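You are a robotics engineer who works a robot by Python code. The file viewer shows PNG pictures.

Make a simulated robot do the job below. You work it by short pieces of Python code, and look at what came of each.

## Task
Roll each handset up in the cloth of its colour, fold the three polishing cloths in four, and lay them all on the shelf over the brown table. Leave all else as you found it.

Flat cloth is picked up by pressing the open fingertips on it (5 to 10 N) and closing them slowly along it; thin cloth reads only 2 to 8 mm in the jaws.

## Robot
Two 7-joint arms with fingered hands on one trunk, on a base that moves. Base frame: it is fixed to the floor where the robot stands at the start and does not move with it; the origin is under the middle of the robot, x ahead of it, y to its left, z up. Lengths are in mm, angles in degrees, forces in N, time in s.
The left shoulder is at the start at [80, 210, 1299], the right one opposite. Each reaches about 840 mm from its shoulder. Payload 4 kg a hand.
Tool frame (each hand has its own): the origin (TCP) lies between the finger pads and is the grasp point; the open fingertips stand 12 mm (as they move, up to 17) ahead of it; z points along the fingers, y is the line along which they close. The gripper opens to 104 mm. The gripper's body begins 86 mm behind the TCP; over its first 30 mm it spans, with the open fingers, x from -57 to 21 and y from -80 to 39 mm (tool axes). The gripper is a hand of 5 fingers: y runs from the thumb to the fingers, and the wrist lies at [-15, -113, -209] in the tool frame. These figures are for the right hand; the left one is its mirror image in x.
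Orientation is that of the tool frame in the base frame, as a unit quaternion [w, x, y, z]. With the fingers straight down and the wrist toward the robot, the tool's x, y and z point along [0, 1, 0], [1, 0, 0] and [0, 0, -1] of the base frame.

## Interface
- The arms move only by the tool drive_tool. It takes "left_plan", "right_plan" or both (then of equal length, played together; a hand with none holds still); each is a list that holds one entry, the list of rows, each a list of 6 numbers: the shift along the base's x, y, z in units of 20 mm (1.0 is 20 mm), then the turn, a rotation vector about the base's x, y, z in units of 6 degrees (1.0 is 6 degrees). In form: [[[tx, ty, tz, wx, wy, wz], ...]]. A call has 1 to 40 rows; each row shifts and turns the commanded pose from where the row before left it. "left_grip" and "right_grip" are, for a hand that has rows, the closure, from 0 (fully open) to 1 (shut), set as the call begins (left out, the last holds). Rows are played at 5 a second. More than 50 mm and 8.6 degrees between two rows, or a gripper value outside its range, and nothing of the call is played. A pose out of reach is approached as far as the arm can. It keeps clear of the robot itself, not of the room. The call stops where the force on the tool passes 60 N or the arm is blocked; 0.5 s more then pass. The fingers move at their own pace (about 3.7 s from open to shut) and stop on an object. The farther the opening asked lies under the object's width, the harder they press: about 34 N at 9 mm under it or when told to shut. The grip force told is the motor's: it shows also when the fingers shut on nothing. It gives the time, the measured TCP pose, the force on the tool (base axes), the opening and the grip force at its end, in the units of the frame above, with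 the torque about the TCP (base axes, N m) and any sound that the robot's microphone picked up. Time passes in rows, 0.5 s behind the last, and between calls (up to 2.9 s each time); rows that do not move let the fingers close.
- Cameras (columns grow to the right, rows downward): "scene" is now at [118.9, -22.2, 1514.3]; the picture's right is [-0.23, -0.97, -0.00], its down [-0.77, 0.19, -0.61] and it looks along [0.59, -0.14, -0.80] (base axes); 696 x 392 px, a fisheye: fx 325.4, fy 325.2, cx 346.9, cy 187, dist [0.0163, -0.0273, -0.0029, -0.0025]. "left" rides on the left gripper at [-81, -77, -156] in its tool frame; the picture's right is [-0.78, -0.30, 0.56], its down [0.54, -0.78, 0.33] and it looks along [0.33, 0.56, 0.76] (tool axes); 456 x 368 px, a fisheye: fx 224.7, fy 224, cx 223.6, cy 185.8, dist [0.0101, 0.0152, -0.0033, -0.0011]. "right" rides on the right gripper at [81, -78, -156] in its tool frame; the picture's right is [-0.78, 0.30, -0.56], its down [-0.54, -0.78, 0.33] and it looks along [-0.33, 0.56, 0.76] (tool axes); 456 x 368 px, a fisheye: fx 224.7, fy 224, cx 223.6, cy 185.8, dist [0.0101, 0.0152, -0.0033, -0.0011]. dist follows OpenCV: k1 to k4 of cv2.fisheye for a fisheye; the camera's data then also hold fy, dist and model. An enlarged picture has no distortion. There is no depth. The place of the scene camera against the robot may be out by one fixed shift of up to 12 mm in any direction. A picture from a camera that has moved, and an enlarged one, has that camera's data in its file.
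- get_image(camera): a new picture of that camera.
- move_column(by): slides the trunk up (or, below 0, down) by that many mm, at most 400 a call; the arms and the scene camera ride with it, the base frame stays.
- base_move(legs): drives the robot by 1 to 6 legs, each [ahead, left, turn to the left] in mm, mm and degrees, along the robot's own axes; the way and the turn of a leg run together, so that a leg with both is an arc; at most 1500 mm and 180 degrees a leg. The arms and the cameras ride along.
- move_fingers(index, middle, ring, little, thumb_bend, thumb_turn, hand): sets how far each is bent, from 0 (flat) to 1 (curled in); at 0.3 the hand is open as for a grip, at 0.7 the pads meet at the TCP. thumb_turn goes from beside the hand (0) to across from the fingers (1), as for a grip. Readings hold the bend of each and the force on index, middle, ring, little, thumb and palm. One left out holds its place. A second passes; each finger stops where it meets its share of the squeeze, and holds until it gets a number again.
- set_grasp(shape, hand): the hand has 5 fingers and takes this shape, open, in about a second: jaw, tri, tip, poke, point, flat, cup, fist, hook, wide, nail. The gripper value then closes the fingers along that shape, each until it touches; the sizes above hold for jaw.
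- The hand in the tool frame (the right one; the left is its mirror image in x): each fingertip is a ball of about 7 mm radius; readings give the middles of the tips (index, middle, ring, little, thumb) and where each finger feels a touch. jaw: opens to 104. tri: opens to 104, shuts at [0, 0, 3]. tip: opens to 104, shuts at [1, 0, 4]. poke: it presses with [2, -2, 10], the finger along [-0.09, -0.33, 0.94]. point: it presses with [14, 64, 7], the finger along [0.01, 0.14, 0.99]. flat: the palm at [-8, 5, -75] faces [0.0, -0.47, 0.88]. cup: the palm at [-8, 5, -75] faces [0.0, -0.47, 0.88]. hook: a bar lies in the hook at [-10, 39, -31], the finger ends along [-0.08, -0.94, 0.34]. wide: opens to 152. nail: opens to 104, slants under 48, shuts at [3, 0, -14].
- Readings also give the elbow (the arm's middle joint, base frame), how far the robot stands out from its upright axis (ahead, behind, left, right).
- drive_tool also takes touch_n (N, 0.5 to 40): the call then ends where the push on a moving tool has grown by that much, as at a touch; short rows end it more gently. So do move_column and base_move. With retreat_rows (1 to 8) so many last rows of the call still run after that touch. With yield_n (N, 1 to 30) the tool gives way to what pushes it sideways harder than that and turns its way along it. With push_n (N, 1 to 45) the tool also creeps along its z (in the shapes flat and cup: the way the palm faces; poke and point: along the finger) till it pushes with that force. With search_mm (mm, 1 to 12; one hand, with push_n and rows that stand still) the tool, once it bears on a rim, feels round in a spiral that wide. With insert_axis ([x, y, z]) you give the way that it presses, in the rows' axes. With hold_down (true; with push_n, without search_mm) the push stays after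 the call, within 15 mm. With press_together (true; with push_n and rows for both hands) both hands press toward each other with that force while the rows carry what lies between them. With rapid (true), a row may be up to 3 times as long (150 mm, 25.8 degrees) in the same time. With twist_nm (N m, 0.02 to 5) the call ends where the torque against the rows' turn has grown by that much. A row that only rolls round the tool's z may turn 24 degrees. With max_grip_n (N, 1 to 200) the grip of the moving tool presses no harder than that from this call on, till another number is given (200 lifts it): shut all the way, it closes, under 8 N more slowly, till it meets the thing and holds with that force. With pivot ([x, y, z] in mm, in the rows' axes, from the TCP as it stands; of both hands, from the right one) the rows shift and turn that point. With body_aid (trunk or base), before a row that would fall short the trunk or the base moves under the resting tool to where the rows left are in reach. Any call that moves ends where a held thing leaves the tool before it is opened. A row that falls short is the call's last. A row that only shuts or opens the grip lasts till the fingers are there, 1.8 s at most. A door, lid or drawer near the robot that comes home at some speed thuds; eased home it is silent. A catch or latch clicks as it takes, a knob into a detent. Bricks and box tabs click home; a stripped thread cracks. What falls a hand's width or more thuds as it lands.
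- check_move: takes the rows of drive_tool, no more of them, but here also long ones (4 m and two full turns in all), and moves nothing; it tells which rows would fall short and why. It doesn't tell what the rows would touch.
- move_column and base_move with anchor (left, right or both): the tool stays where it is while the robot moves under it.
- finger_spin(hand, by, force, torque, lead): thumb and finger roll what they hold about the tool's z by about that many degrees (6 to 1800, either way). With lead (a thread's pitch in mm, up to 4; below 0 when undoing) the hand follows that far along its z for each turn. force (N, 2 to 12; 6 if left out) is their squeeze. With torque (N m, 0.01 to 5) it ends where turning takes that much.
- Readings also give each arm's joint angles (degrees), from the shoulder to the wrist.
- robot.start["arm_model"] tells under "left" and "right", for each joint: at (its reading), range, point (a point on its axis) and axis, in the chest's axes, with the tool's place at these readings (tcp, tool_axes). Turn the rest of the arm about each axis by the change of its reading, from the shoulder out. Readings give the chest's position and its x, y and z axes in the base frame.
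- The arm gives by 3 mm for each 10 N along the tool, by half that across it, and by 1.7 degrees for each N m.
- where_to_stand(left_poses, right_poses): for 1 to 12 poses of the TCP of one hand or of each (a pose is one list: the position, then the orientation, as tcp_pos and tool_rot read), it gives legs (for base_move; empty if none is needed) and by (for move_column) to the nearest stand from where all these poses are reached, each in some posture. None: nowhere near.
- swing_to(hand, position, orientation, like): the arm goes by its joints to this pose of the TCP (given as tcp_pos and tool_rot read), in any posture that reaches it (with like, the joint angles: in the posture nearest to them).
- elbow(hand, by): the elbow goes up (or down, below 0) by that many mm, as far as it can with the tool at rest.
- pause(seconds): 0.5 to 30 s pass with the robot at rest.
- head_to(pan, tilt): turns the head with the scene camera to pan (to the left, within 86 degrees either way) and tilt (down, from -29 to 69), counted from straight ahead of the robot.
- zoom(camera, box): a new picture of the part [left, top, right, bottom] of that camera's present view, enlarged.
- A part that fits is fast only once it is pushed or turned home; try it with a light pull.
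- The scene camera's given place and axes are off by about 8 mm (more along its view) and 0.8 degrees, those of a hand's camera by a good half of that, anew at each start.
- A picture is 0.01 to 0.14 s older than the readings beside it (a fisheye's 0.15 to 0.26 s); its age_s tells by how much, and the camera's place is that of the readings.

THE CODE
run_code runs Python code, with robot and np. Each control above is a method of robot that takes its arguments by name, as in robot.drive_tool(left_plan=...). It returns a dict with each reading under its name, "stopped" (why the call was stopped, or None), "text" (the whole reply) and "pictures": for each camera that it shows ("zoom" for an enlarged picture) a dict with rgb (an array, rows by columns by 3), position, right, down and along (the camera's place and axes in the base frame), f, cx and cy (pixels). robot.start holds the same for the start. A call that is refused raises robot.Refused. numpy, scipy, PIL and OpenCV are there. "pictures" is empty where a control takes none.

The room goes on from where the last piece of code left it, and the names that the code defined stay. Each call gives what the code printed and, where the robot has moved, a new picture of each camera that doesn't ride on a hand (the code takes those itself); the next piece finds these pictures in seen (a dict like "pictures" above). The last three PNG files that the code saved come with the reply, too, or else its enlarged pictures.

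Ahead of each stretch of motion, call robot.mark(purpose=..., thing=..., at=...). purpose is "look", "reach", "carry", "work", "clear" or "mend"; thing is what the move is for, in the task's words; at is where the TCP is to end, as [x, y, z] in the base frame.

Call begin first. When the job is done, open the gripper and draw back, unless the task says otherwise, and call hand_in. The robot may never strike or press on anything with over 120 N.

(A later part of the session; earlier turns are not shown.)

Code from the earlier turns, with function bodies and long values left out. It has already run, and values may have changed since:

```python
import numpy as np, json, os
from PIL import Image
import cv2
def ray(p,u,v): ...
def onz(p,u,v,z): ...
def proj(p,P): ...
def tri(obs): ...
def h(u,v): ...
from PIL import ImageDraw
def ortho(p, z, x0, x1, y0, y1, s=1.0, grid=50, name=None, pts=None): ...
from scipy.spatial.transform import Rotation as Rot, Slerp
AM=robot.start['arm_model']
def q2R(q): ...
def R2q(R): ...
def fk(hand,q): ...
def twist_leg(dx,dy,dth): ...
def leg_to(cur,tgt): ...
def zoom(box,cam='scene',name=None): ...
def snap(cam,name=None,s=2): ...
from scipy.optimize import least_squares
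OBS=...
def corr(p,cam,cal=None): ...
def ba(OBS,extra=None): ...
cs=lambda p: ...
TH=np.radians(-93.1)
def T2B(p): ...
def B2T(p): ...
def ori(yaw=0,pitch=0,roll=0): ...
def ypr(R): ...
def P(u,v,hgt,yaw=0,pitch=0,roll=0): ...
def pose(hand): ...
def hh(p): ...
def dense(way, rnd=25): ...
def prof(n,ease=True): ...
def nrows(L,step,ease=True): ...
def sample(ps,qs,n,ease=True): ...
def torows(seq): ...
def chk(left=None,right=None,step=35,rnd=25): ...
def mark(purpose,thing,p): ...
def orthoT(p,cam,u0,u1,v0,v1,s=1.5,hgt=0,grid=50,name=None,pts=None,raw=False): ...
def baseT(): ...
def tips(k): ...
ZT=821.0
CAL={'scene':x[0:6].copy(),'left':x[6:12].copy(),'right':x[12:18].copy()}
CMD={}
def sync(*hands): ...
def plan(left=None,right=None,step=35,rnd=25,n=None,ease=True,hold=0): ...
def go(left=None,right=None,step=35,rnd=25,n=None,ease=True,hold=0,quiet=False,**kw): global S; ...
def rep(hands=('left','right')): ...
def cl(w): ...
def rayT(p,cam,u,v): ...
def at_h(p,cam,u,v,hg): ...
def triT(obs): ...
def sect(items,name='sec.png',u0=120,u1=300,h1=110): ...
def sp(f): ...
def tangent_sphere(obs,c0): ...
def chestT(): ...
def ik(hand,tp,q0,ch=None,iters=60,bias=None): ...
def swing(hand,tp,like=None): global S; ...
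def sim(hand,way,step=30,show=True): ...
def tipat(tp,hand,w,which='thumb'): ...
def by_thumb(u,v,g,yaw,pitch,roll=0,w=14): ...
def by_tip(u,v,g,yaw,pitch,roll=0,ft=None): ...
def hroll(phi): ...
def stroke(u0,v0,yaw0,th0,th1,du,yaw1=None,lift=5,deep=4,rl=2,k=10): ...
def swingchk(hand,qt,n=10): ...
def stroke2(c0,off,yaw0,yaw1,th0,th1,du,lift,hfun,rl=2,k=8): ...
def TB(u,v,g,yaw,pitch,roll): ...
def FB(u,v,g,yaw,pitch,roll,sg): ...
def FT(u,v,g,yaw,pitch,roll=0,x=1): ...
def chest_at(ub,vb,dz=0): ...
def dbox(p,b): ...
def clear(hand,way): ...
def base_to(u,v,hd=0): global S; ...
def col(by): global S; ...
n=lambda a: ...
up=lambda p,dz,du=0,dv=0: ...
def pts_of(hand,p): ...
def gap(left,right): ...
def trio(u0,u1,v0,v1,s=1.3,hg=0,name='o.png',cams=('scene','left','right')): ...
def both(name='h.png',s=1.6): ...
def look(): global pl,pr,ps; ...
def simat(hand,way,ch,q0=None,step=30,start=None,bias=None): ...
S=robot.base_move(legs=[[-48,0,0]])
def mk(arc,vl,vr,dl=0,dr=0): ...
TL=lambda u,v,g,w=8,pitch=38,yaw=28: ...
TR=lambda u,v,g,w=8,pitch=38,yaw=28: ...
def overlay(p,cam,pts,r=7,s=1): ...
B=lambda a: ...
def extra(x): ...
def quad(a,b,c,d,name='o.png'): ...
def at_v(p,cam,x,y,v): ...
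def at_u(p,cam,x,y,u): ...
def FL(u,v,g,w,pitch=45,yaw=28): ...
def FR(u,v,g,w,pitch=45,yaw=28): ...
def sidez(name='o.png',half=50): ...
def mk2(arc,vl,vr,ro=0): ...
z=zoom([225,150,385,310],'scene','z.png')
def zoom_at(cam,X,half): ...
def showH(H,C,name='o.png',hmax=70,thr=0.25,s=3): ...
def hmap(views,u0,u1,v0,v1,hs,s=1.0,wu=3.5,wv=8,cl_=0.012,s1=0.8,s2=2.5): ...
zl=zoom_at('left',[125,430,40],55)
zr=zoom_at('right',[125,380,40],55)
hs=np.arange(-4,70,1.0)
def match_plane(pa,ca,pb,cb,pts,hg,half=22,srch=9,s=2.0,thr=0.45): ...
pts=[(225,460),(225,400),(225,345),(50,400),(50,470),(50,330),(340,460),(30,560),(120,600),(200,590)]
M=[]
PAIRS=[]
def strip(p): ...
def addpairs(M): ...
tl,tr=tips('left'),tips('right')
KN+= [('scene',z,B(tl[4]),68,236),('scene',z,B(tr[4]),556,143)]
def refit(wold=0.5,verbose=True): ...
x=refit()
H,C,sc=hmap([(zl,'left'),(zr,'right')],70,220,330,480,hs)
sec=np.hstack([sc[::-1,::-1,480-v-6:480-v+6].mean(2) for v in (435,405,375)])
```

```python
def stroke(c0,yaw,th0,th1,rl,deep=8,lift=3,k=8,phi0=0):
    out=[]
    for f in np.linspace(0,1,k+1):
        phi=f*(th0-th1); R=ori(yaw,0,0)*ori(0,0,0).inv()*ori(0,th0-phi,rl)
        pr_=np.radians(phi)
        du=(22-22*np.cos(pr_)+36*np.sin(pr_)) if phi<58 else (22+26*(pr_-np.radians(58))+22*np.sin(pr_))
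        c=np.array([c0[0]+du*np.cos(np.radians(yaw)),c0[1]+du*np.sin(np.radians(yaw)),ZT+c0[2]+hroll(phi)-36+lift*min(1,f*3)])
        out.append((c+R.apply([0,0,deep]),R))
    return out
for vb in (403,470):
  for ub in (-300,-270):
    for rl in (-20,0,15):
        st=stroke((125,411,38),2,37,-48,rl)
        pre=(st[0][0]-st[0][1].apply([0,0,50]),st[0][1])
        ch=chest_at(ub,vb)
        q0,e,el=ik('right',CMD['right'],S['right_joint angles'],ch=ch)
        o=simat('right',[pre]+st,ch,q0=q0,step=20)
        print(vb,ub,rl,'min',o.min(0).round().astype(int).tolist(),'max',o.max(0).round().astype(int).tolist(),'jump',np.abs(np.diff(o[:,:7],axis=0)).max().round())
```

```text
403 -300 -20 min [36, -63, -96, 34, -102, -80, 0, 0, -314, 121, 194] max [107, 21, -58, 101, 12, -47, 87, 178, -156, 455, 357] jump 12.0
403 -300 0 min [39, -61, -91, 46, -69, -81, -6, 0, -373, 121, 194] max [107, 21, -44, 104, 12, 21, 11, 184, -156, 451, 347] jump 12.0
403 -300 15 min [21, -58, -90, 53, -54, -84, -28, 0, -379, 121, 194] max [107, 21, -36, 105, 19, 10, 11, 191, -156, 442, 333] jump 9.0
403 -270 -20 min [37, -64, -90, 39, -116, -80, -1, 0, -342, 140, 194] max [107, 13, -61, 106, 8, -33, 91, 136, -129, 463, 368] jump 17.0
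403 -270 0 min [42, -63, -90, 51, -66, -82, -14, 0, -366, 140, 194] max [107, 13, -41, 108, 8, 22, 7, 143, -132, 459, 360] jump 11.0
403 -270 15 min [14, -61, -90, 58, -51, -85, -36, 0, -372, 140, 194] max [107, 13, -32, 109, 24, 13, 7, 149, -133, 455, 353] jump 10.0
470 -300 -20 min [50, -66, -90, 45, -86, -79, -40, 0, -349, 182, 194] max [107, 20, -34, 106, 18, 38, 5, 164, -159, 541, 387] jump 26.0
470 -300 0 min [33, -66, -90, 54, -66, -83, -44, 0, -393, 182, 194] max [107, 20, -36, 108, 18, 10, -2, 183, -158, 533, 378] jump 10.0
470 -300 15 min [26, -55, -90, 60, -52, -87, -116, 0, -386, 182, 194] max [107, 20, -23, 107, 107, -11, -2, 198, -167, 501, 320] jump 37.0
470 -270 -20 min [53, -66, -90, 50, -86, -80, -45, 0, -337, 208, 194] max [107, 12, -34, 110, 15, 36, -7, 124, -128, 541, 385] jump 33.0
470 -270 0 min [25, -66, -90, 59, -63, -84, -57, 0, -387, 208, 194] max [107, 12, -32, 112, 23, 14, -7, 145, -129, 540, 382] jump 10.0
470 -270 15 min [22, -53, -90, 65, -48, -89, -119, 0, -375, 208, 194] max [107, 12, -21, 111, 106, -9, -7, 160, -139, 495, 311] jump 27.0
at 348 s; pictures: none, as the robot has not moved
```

```python
def score(hand,o):
    lo,hi=np.array(AM[hand]['range']).T
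    q=o[:,:7]; mar=np.minimum(q-lo,hi-q).min(0)
    return round(mar.min()),round(np.abs(np.diff(q,axis=0)).max()),round(o[:,7].max())
res=[]
for hand in ('right','left'):
  sg=1 if hand=='right' else -1
  for ub in (-428,-390,-350):
    for vb in (403,403+sg*70):
      for dz in (0,-70):
        for rl in (-15,0,15):
            st=stroke((125,411,38),2,40,-35,rl*sg,k=5)
            pre=(st[0][0]-st[0][1].apply([0,0,50]),st[0][1]); ch=chest_at(ub,vb,dz)
            q0,e,el=ik(hand,CMD[hand],S[hand+'_joint angles'],ch=ch)
            o=simat(hand,[pre]+st,ch,q0=q0,step=25)
            res.append((score(hand,o),hand,ub,vb,dz,rl,o[:,:7].min(0).round().astype(int).tolist(),o[:,:7].max(0).round().astype(int).tolist()))
for r_ in sorted([r for r in res if r[0][2]<2],key=lambda r:-min(r[0][0],30)+r[0][1])[:14]: print(r_)
```

```text
((37, 10, 0), 'left', -350, 333, 0, 15, [-8, -22, -53, 52, -2, -78, -19], [37, 43, 8, 100, 39, 10, 34])
((35, 12, 0), 'left', -390, 333, 0, 15, [-10, -14, -72, 37, -8, -72, -19], [53, 53, 8, 94, 53, 8, 41])
((30, 14, 0), 'left', -428, 333, -70, 15, [-15, -7, -11, 32, -34, -84, -18], [0, 57, 8, 99, 14, -8, 46])
((26, 12, 0), 'left', -350, 403, 0, -15, [-41, 0, -20, 28, -81, -84, -7], [-9, 53, 4, 94, 2, -53, 91])
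((32, 16, 0), 'left', -350, 403, 0, 0, [-32, -7, -18, 39, -87, -83, -7], [-9, 46, 4, 97, 2, -41, 101])
((27, 15, 0), 'right', -390, 403, -70, 0, [-12, -4, -72, 29, -72, -84, 15], [29, 63, -42, 100, 36, -42, 81])
((26, 14, 0), 'left', -390, 403, -70, 0, [-34, -1, -11, 34, -73, -89, -8], [-8, 57, 4, 100, 2, -45, 81])
((24, 12, 0), 'left', -390, 333, -70, 15, [-12, -14, -24, 49, -28, -91, -17], [11, 48, 8, 106, 17, -6, 35])
((27, 15, 0), 'left', -350, 333, 0, -15, [-26, -9, -21, 41, -88, -88, -19], [-1, 45, 7, 99, 7, -43, 90])
((22, 12, 0), 'right', -350, 403, 0, -15, [-20, 0, -78, 24, -69, -83, 13], [32, 57, -41, 94, 23, -52, 94])
((22, 12, 0), 'left', -390, 333, -70, -15, [-31, -2, -13, 36, -78, -93, -17], [0, 55, 7, 102, 6, -52, 73])
((20, 10, 0), 'left', -350, 333, -70, 15, [-10, -23, -25, 62, -18, -95, -17], [13, 40, 8, 112, 22, -3, 26])
((24, 15, 0), 'right', -390, 473, -70, -15, [-8, -9, -77, 34, -81, -91, 5], [38, 61, -44, 103, 30, -46, 72])
((20, 11, 0), 'right', -350, 403, -70, -15, [-17, 6, -77, 38, -67, -95, 16], [30, 58, -39, 104, 22, -66, 80])
at 348 s; pictures: none, as the robot has not moved
```

```python
def base_anchor(u,v,hd=0,anchor='both'):
    global S
    b=T2B([u,v,0]); lg=leg_to(S['robot x, y, heading'],[b[0],b[1],np.degrees(TH)+hd])
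    S=robot.base_move(legs=[lg],anchor=anchor); sync(); print('base',S['stopped'],baseT(),S.get('cut short'))
st=stroke((126,411,38),2,38,-35,5,k=5)
pre=(st[0][0]-st[0][1].apply([0,0,62]),st[0][1]); print(hh(pre[0]))
mark('reach','green handset',pre)
base_anchor(-355,403)
wl=[P(150,470,110,-5,15,2),pre]; wr=[P(185,240,100,35,15,0),P(170,215,92,62,42,0)]
sim('left',wl+st); sim('right',wr); gap(wl,wr); clear('right',wr)
r=robot.check_move(**plan(wl,wr,30)); print(r['text'][:100])
```

```text
[ 93.1 405.1  80.4]
base None [-353.   405.8    0. ] None
end [-24.  50.   1.  33.  -5. -83.  23.   0.] min [-37.  -3. -17.  33. -81. -83.  -7.   0.] max [ -9.  50.   4.  99.   2. -50.  93.   0.] elbow [-77.1 529.5 285.1]
end [  54.   29.  -48.   55.  104.  -75. -101.    0.] min [  30.   20.  -56.   55.   19.  -75. -101.    0.] max [ 59.  32. -48.  88. 104. -55.  12.   0.] elbow [-209.4   80.8  224.8]
hand gap min 90 at 0 end 163
right clear (shelf, table): {'wrist': (172, 117), 'cam': (200, 132), 'neck': (159, 120), 'back': (143, 123), 'fing': (177, 94)}
every row is in reach
left fingertips at the last pose, as now bent (base frame): [[899.0, -35.0, 91
at 351 s; pictures: scene
```

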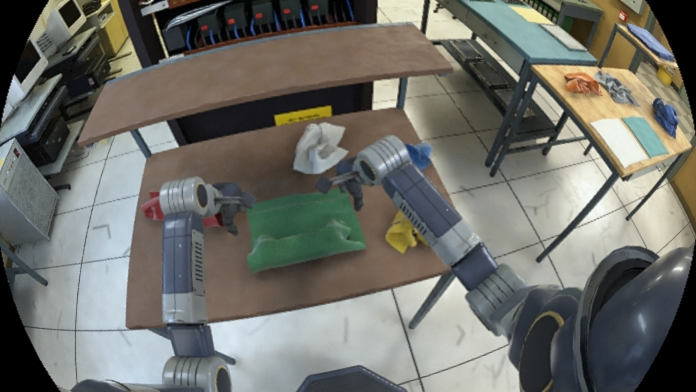

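```python
go(left=wl,right=wr,step=32,left_grip=cl(58),right_grip=cl(30))
look(); both(s=2); zr=zoom_at('right',[125,330,25],45); zl=zoom_at('left',[125,480,25],70)
Image.fromarray(np.hstack([zl['rgb'],zr['rgb']])).resize((1600,800),Image.LANCZOS).save('o.png')
```

```text
L [ 93.3 405.5  80.4] ypr [ 1.8 38.2  5. ] F [ 0.4 -0.7  0.7] w 57.0 gf 0.1 ff [0.1, 0.0, 0.1, 0.0, 0.1, 0.0] q [-36, -3, -18, 85, -78, -60, 86]
R [170.1 215.4  92.8] ypr [61.8 42.1  0.2] F [-0.2 -1.2  0.1] w 30.0 gf 0.1 ff [0.1, 0.1, 0.0, 0.1, 0.0, 0.1] q [52, 28, -45, 56, 101, -76, -101]
at 354 s; pictures: scene, h.png, o.png
```

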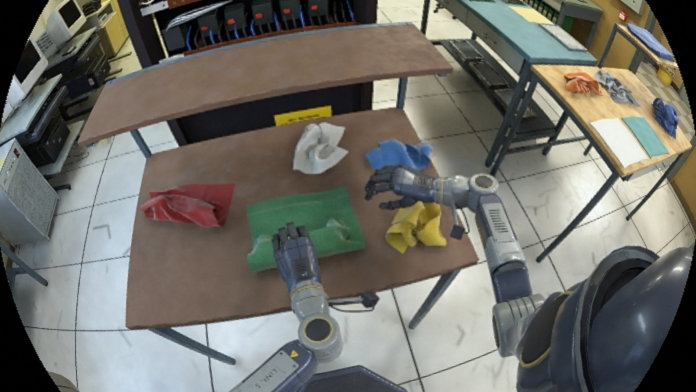

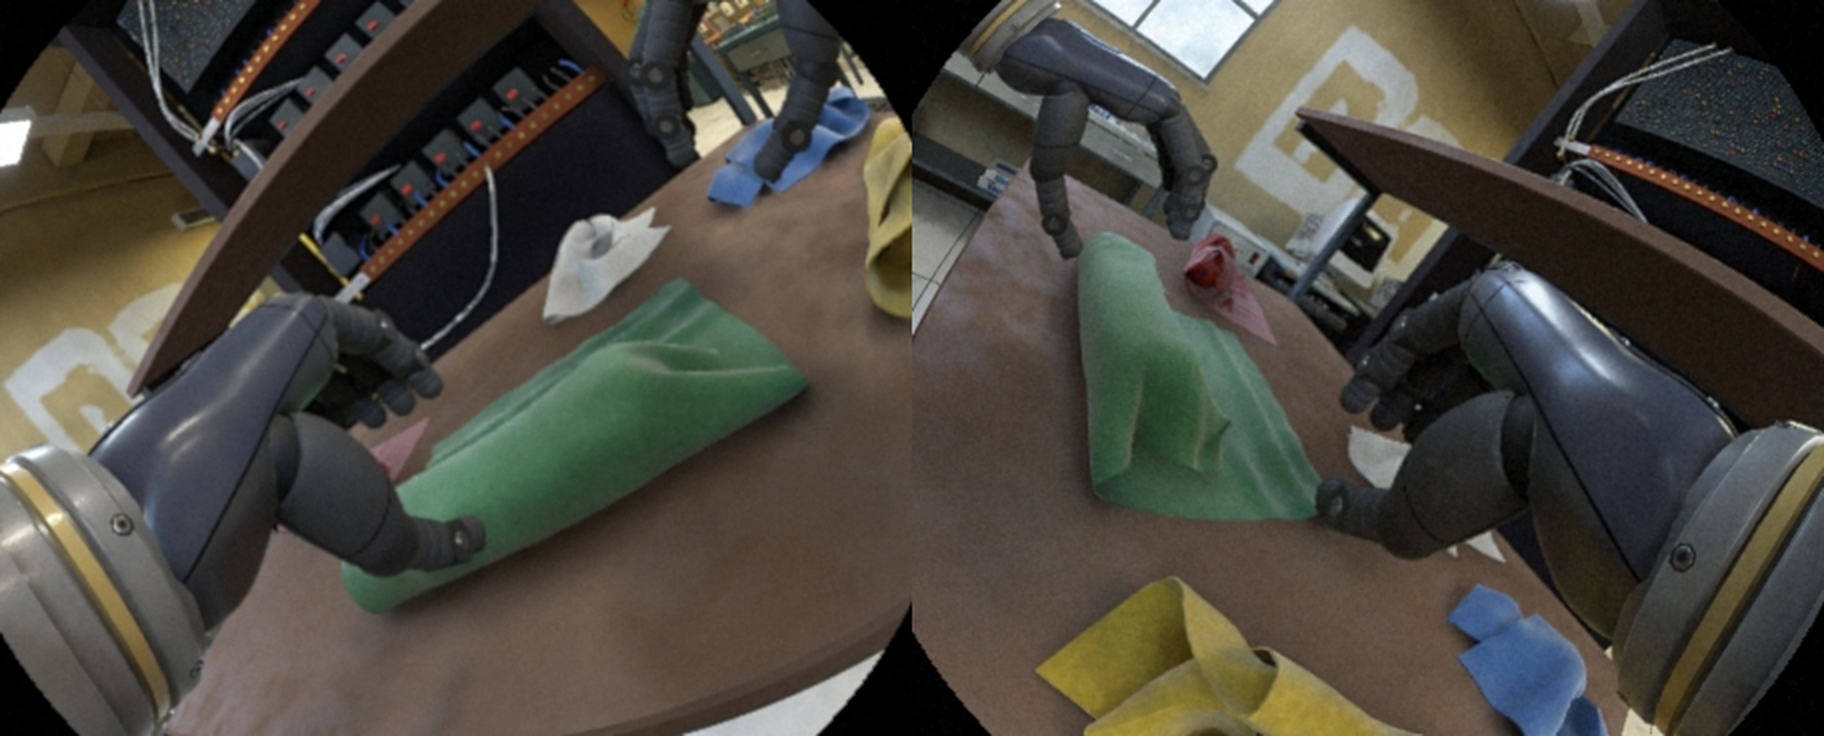

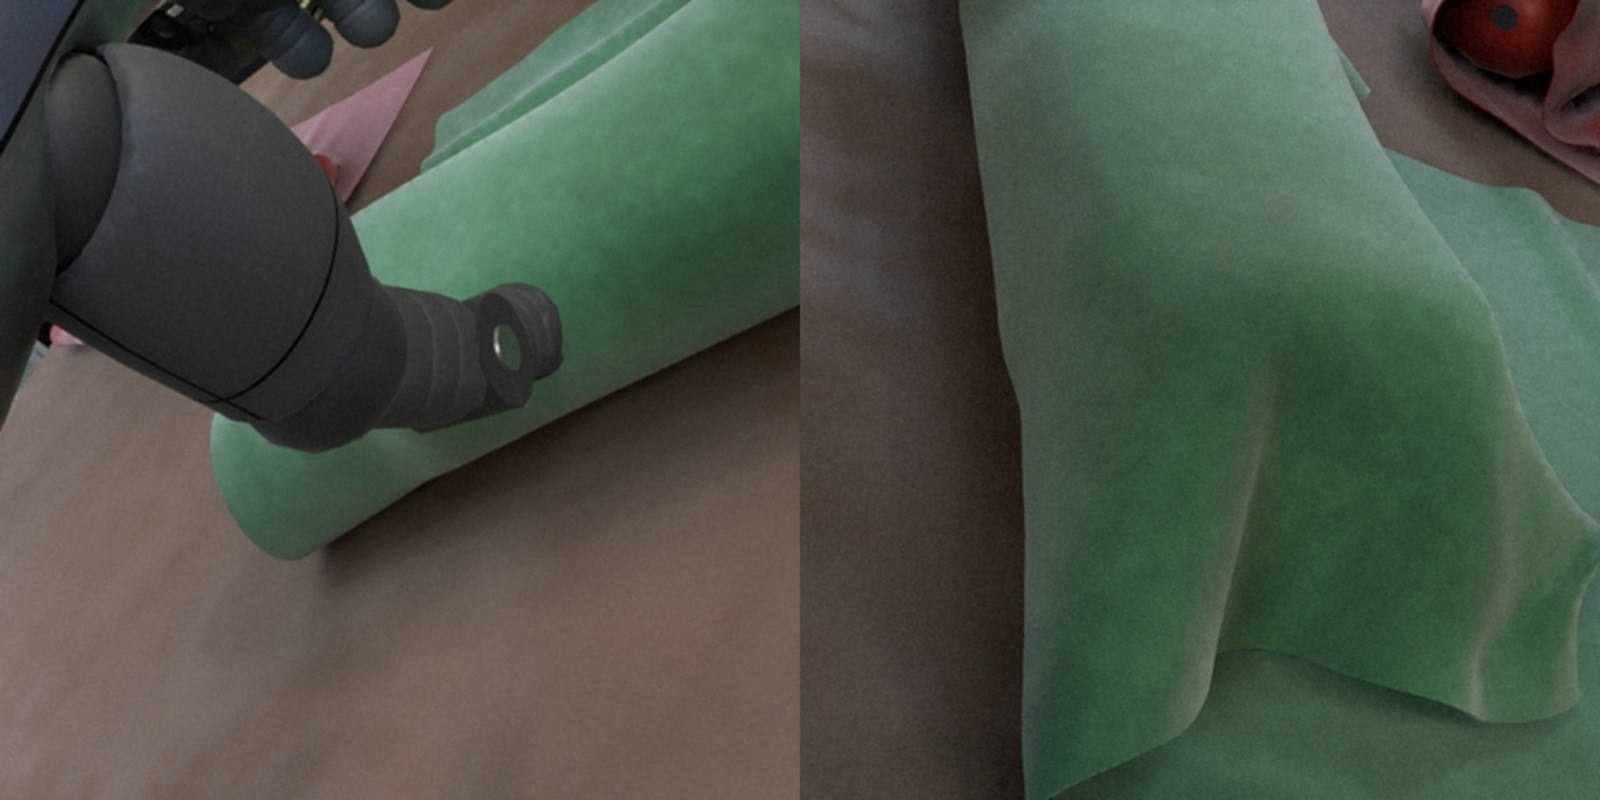

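```python
zl2=zoom([190,140,410,310],'left','z1.png'); zs=zoom([240,190,380,290],'scene','z2.png'); zr2=zoom([60,100,200,270],'right','z3.png')
print(zl2['rgb'].shape,zs['rgb'].shape,zr2['rgb'].shape)
zlb=zoom_at('left',[130,345,40],50); zsb=zoom_at('scene',[130,335,40],25)
hs=np.arange(-4,75,1.0)
H,C,sc=hmap([(zr,'right'),(zsb,'scene')],80,190,290,390,hs,wu=3.5,wv=4)
H2,C2,sc2=hmap([(zlb,'left'),(zsb,'scene')],80,190,290,390,hs,wu=3.5,wv=4)
sec=np.vstack([np.hstack([q[::-1,::-1,390-v-3:390-v+3].mean(2) for v in (375,355,335,320)]) for q in (sc,sc2)])
Image.fromarray(np.clip(sec*400,0,255).astype(np.uint8)).resize((sec.shape[1]*3,sec.shape[0]*3),Image.NEAREST).save('s.png')
for v in (375,355,335,320):
    print(v,[(u,int(H[190-u,390-v])) for u in range(92,180,6) if C[190-u,390-v]>0.35])
    print(v,[(u,int(H2[190-u,390-v])) for u in range(92,180,6) if C2[190-u,390-v]>0.35])
```

```text
(456, 456, 3) (696, 696, 3) (456, 456, 3)
375 [(104, -3), (110, 66), (122, 48), (128, 19), (134, 72), (140, 73), (146, 49), (152, 49), (158, 48), (164, 29), (170, 21), (176, 44)]
375 [(92, 40), (104, 7), (110, 73), (122, 69), (128, 4), (134, 66), (140, 65), (146, 50), (152, 50), (158, 30), (164, 30), (170, 63), (176, -2)]
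355 [(92, -3), (98, 0), (104, -4), (110, -4), (116, 63), (122, 26), (128, 37), (140, 70), (146, 51), (152, 51), (158, 50), (164, 32), (170, 68), (176, 58)]
355 [(92, 66), (98, 6), (104, 4), (110, 3), (116, 34), (128, 36), (134, 18), (140, 65), (146, 65), (152, 56), (158, 24), (164, 53), (176, 30)]
335 [(92, 0), (98, -2), (104, 0), (110, -2), (116, -3), (122, -3), (128, 10), (134, 24), (140, 15), (146, 67), (152, 73), (158, 45), (164, 27), (170, 26)]
335 [(92, -4), (98, 5), (104, 4), (110, 4), (116, 69), (122, 69), (140, 74), (146, 74), (164, 73), (170, 49), (176, 47)]
320 [(92, 10), (98, -1), (104, 8), (110, 7), (116, 73), (122, 44), (128, 37), (134, 58), (140, 43), (146, 68), (152, 68), (158, 41), (164, 40), (170, 40), (176, 37)]
320 [(98, 55), (104, 4), (110, 35), (122, 38), (128, 37), (134, 43), (140, 40), (146, 59), (152, 51), (158, 39), (176, 20)]
at 354 s; pictures: z2.png, z3.png, s.png
```

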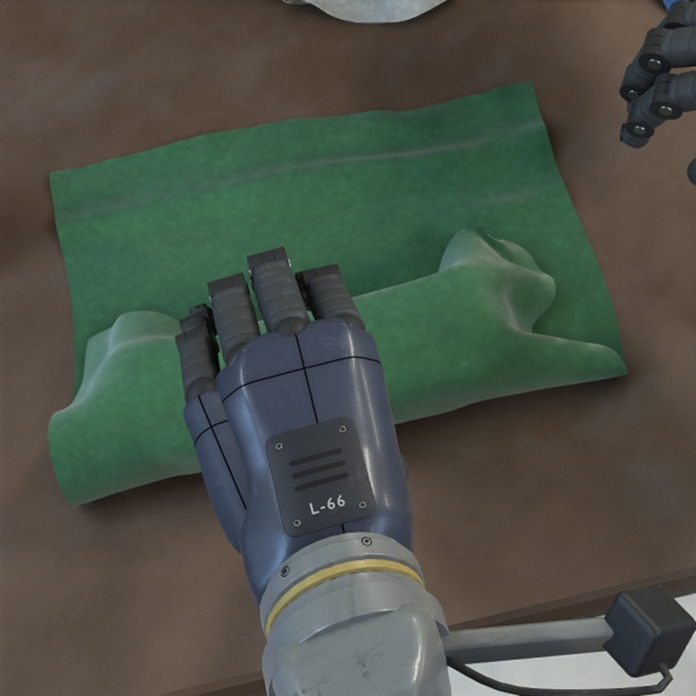

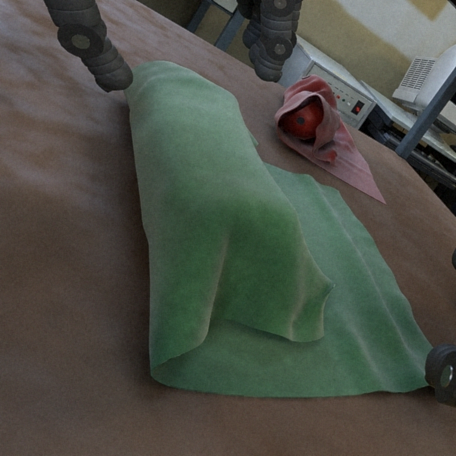

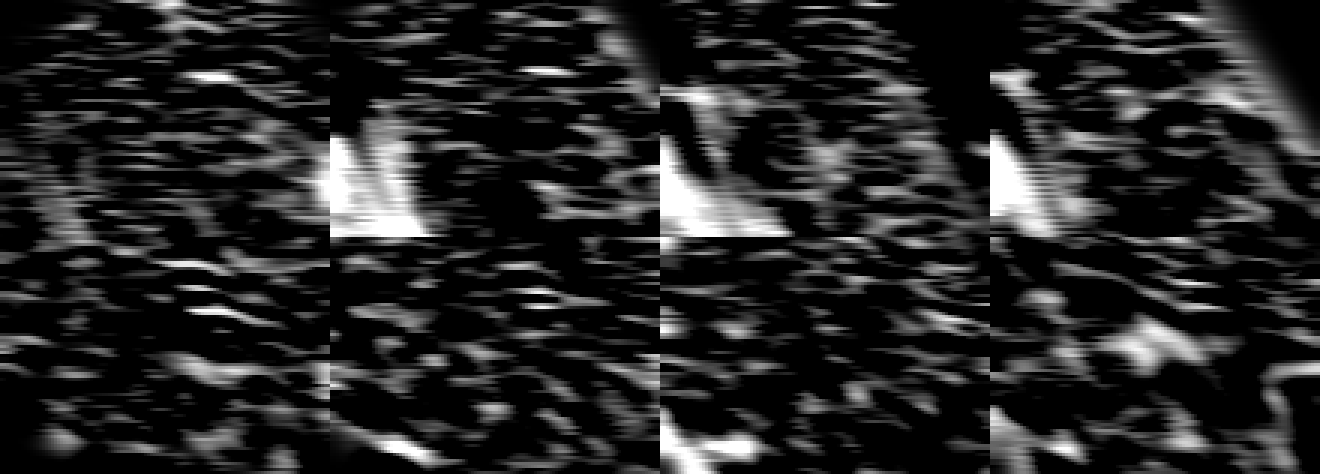

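```python
def handset_pts(uc,vc,yaw,phi):
    pts=[]
    for s_ in (-74,74):
        for a in np.radians(np.arange(0,360,15)):
            for r_,z_ in [(26,-14),(26,-7),(26,0),(24,10),(18.4,18.4),(10,24)]: pts.append([r_*np.cos(a),s_+r_*np.sin(a),z_])
    for y in np.arange(-64,65,16):
        for a in np.radians(np.arange(0,360,20)): pts.append([13*np.cos(a),y,22-9*(y/64)**2+13*np.sin(a)])
    X=Rot.from_euler('y',phi,degrees=True).apply(np.array(pts,float)); X[:,2]+=2-X[:,2].min()
    X=Rot.from_euler('z',yaw,degrees=True).apply(X); return X+[uc,vc,0]
def drawpts(p,cam,X,col=(255,0,255)):
    q=corr(p,cam); I=Image.fromarray(p['rgb']); d=ImageDraw.Draw(I)
    for uv in proj(q,T2B(X+[0,0,ZT])): d.point([float(uv[0]),float(uv[1])],fill=col)
    return I.resize((456,456)) if I.width!=456 else I
rows=[]
for p,c in ((zr2,'right'),(zl2,'left')):
    rows.append(np.hstack([np.array(drawpts(p,c,handset_pts(uc,411,2,ph))) for uc,ph in ((122,0),(122,120),(126,-120))]))
Image.fromarray(np.vstack(rows)).save('o.png')
```

```text
at 354 s; pictures: o.png
```

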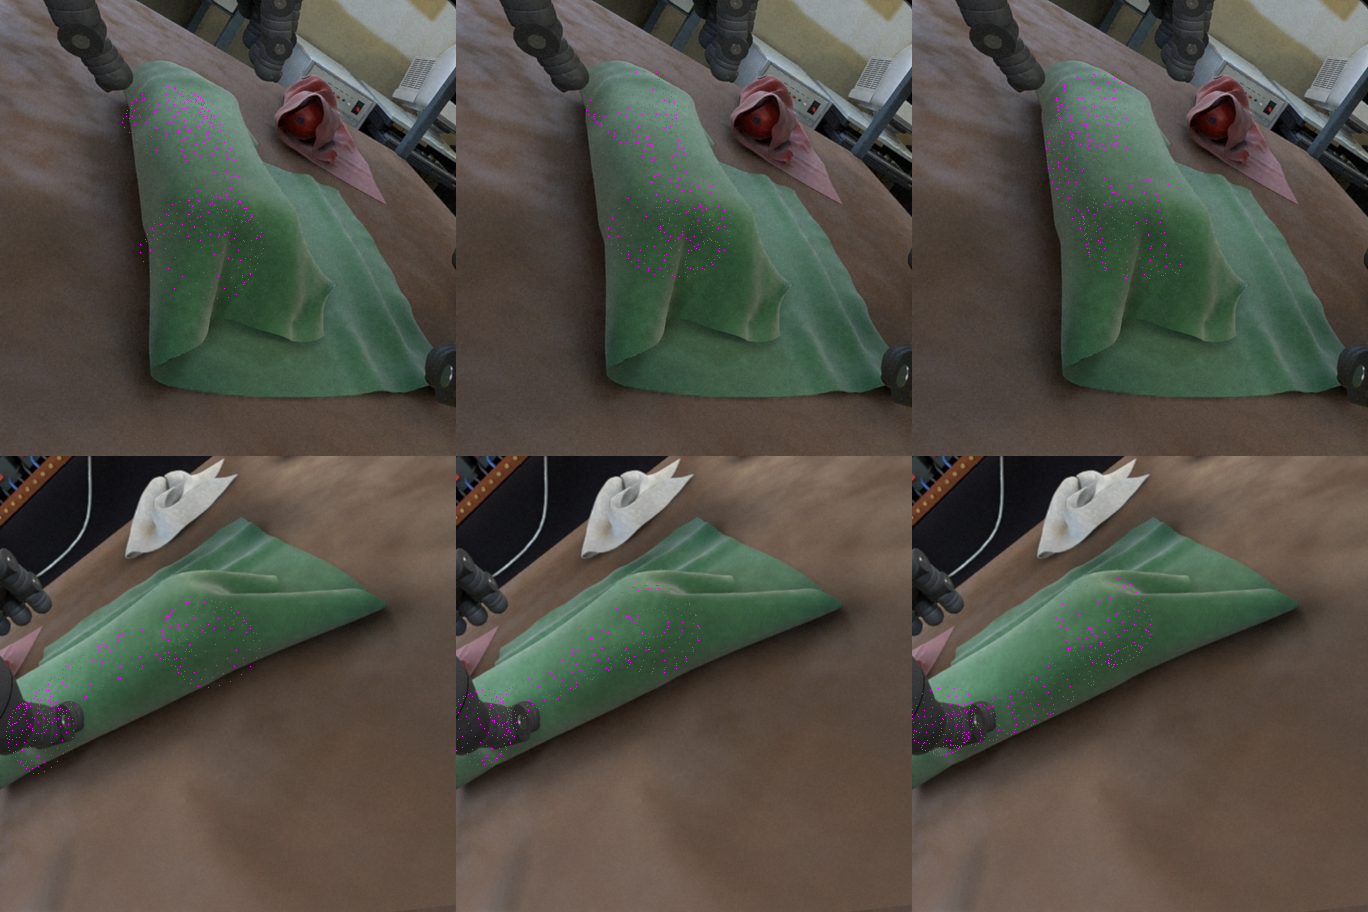

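```python
st=stroke((129,407,39),2,38,-38,3,k=6)
mark('reach','green handset',st[0])
go(left=[P(118,406,80,2,27,3),P(126,407,34,2,25,3)],left_grip=cl(62),n=6,rnd=15)
look()
go(left=[st[0]],left_grip=1,max_grip_n=20,n=6,ease=False,hold=2)
print(tips('left'))
look(); both(s=2); zs=zoom([240,190,380,290],'scene','z2.png'); zr2=zoom([60,100,200,270],'right','z3.png')
```

```text
L [126.  408.2  33.4] ypr [ 2.  24.9  3.1] F [-0.5  0.6  1. ] w 61.6 gf 0.1 ff [0.0, 0.1, 0.0, 0.0, 0.0, 0.0] q [-32, 3, -14, 80, -59, -52, 73]
L [134.3 408.   33.8] ypr [ 1.8 37.9  3. ] F [-0.1 -0.2  3. ] w 20.1 gf 0.1 ff [0.1, 0.0, 0.0, 0.1, 0.4, 0.1] q [-33, 2, -16, 72, -83, -51, 96]
[[149.1 402.1  38.2]
 [147.6 419.2  38. ]
 [143.1 436.1  42. ]
 [130.9 451.2  51.2]
 [112.5 407.2  11.4]]
at 360 s; pictures: scene, h.png, z2.png, z3.png
```

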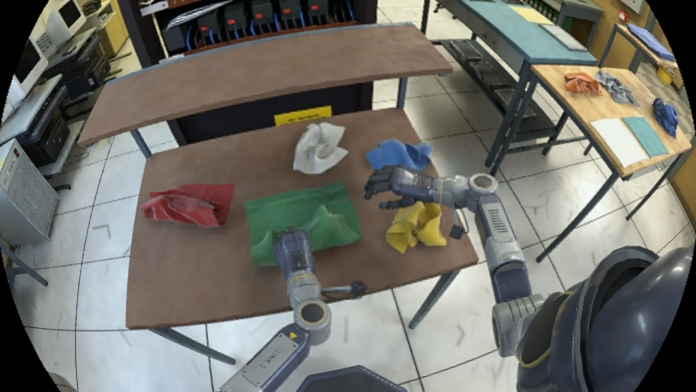

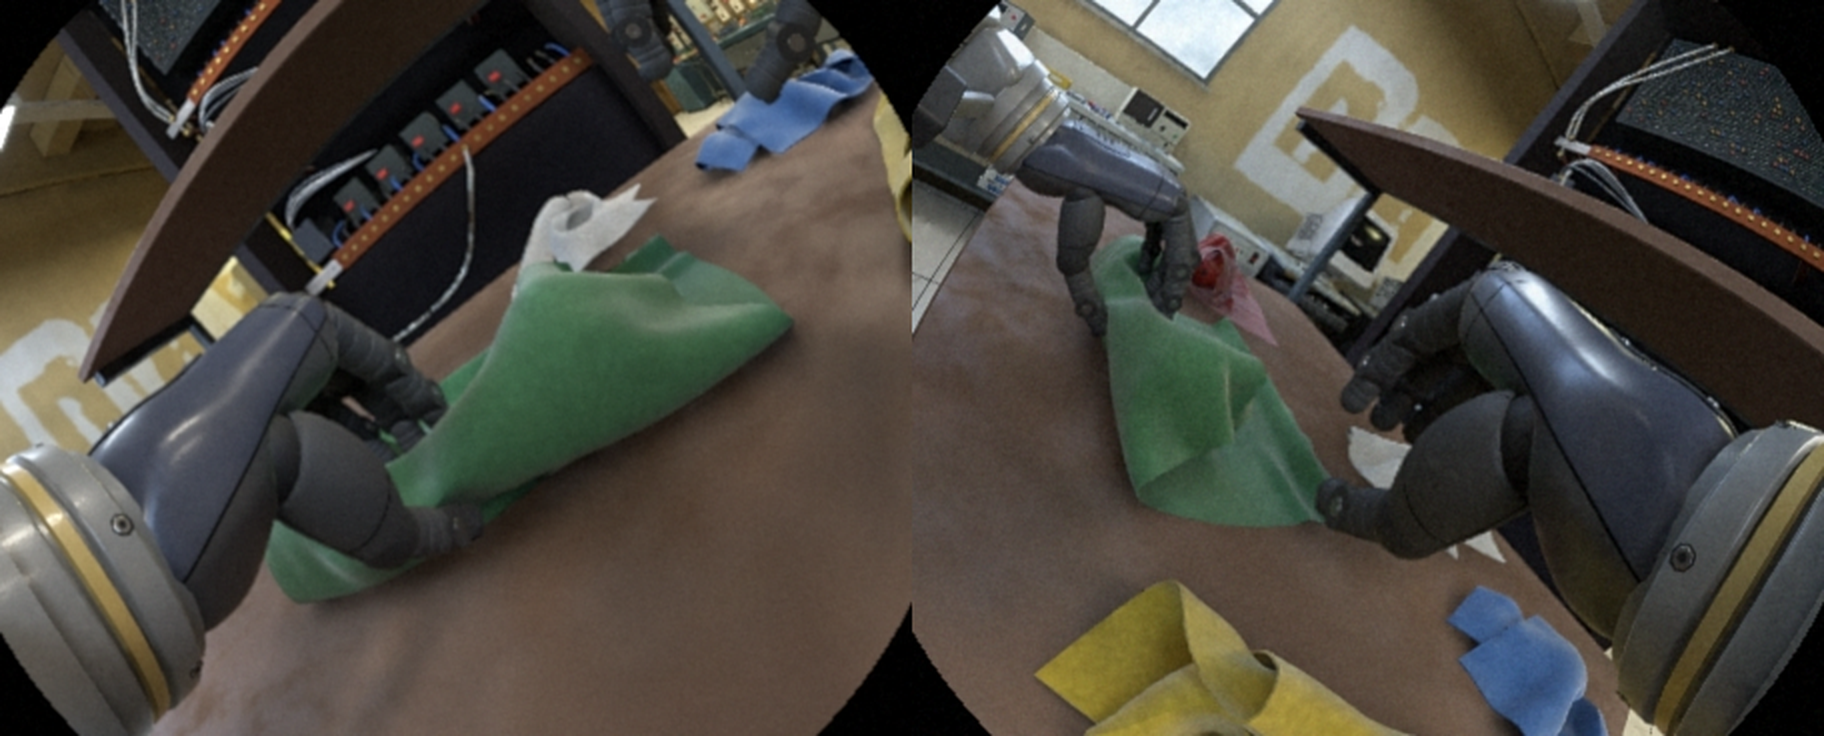

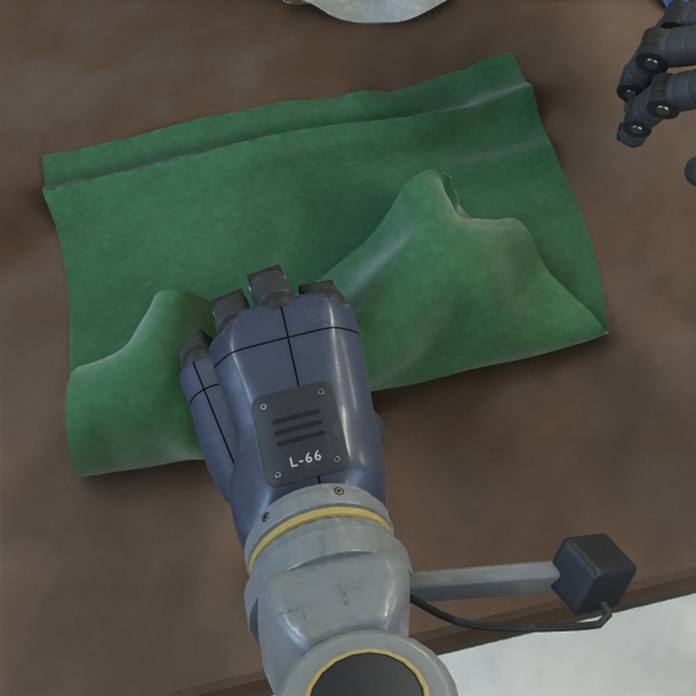

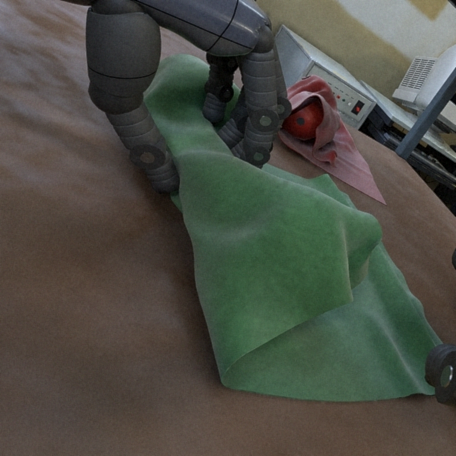

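```python
S=robot.pause(seconds=0.5); rep(['left']); print(tips('left')); print(S.get('left_touch'), S['left_bend'])
look(); both(s=2); zs=zoom([240,190,380,290],'scene','z2.png'); zr2=zoom([60,100,200,270],'right','z3.png')
```

```text
L [134.3 407.7  34.7] ypr [ 2.1 38.   2.7] F [ 0.  -0.4  3.7] w 5.3 gf 19.4 ff [1.6, 0.3, 0.1, 0.1, 2.0, 0.0] q [-33, 2, -16, 72, -83, -51, 96]
[[145.8 394.1  35.8]
 [142.6 421.1  35.1]
 [139.  436.3  40.3]
 [126.7 448.3  46.8]
 [109.8 404.2  11.2]]
[[-15.3, 2.5, 4.8], None, None, None, [-4.0, -28.4, 4.3]] [0.64, 0.67, 0.69, 0.71, 0.55, 0.99]
at 361 s; pictures: scene, h.png, z2.png, z3.png
```

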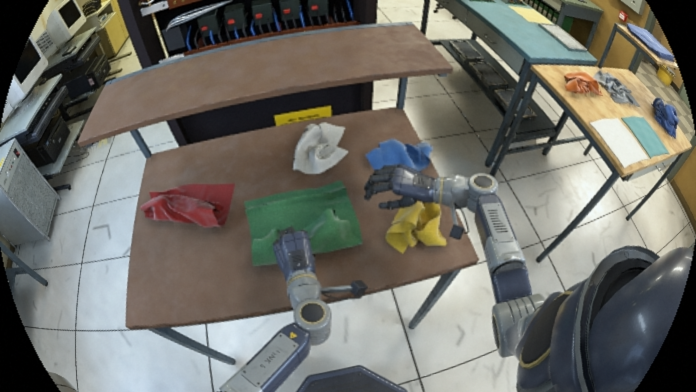

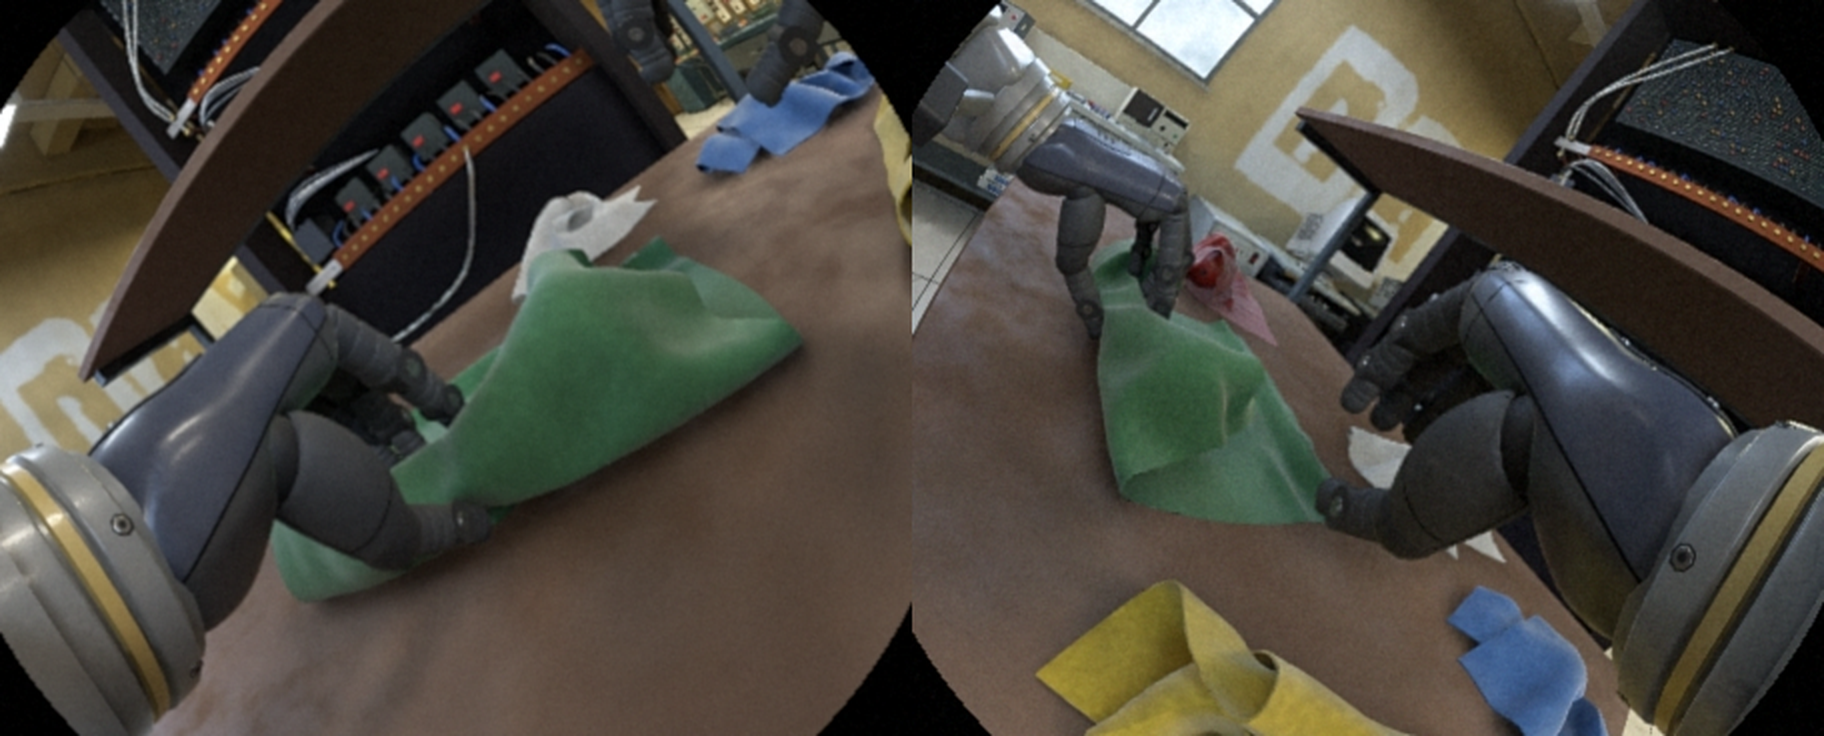

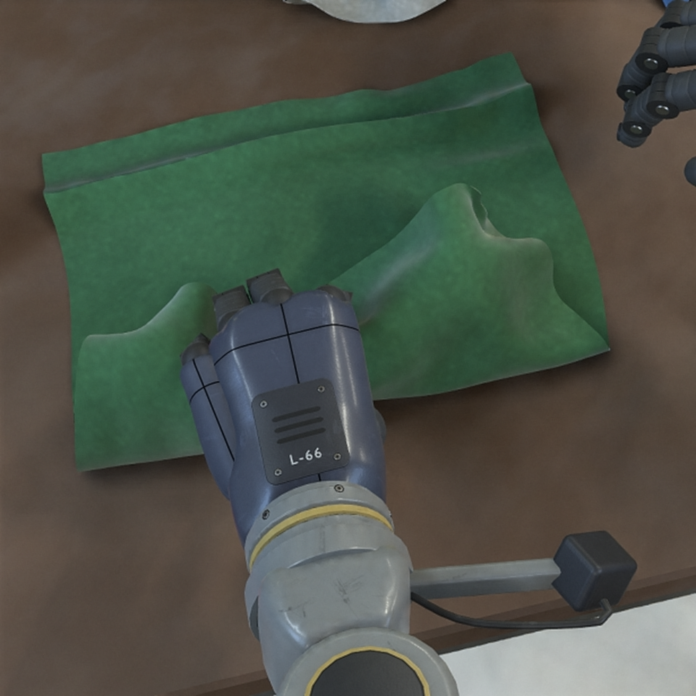

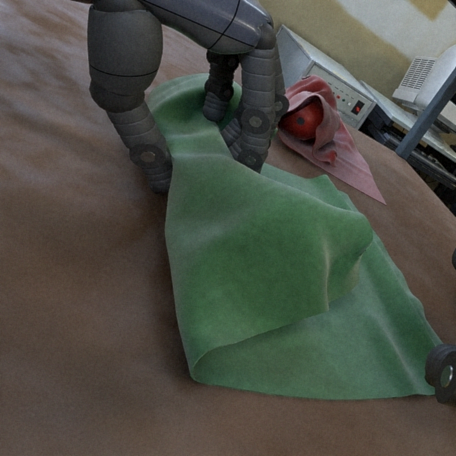

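```python
def hpos(phi,upiv):
    # handle centre while the handset turns forward from its side (phi<-90) to upright (0); upiv = rim pivot
    if phi<-90: uc=upiv-14+26*np.radians(phi+90); return np.array([uc+22*np.sin(np.radians(phi)),28+22*np.cos(np.radians(phi))])
    a=np.radians(144.2-(phi+90)); return np.array([upiv+44.4*np.cos(a),2+44.4*np.sin(a)])
p0,R0=CMD['left']; c0=np.array([127,408,23.]); off=R0.inv().apply(hh(p0)-c0); upiv=127-hpos(-103,0)[0]
way=[]
for f in np.linspace(0,1,9)[1:]:
    d=76*f; c=hpos(-103+d,upiv); R=ori(2,38-d,3)
    way.append((np.array([c[0],408+(c[0]-127)*0.035,ZT+c[1]+2*min(1,3*f)])+R.apply(off),R))
print([hh(w[0]).round().tolist() for w in way]); sim('left',way); clear('left',way); gap(way,[CMD['right']])
r=robot.check_move(**plan(left=way,step=14)); print(r['text'][:60])
if 'every row' in r['text']:
    mark('work','green handset',way[-1])
    go(left=way,step=14,rnd=5,max_grip_n=25); print(tips('left'),S.get('left_touch'))
    look(); both(s=2); zs=zoom([240,180,380,280],'scene','z2.png'); zr2=zoom([70,100,210,270],'right','z3.png')
```

```text
[[139.0, 408.0, 36.0], [145.0, 408.0, 40.0], [151.0, 408.0, 44.0], [158.0, 408.0, 46.0], [165.0, 409.0, 47.0], [172.0, 409.0, 47.0], [179.0, 409.0, 46.0], [186.0, 409.0, 44.0]]
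end [-22.  58.   0.  21.  -2. -81.  22.   0.] min [-33.   3. -16.  21. -83. -83.  22.   0.] max [-22.  58.   0.  79.  -2. -50.  97.   0.] elbow [-51.1 525.6 317.2]
left clear (shelf, table): {'wrist': (57, 98), 'cam': (121, 82), 'neck': (108, 72), 'back': (176, 67), 'fing': (236, 28)}
hand gap min 83 at 25 end 87
every row is in reach
left fingertips at the last pose, as n
L [187.5 410.9  43.6] ypr [  2.  -37.7   3.1] F [-0.3  1.   0.5] w 0.4 gf 25.0 ff [1.8, 0.6, 0.1, 0.1, 2.8, 0.1] q [-22, 56, 0, 24, -2, -82, 22]
[[191.9 404.   32.5]
 [189.2 420.4  32. ]
 [192.7 438.1  40.4]
 [196.5 452.1  52.7]
 [158.8 405.6  58.6]] [[-6.3, 4.8, 5.8], [7.6, 1.8, 8.0], None, None, [-3.2, -26.4, 5.1]]
at 367 s; pictures: scene, h.png, z2.png, z3.png
```

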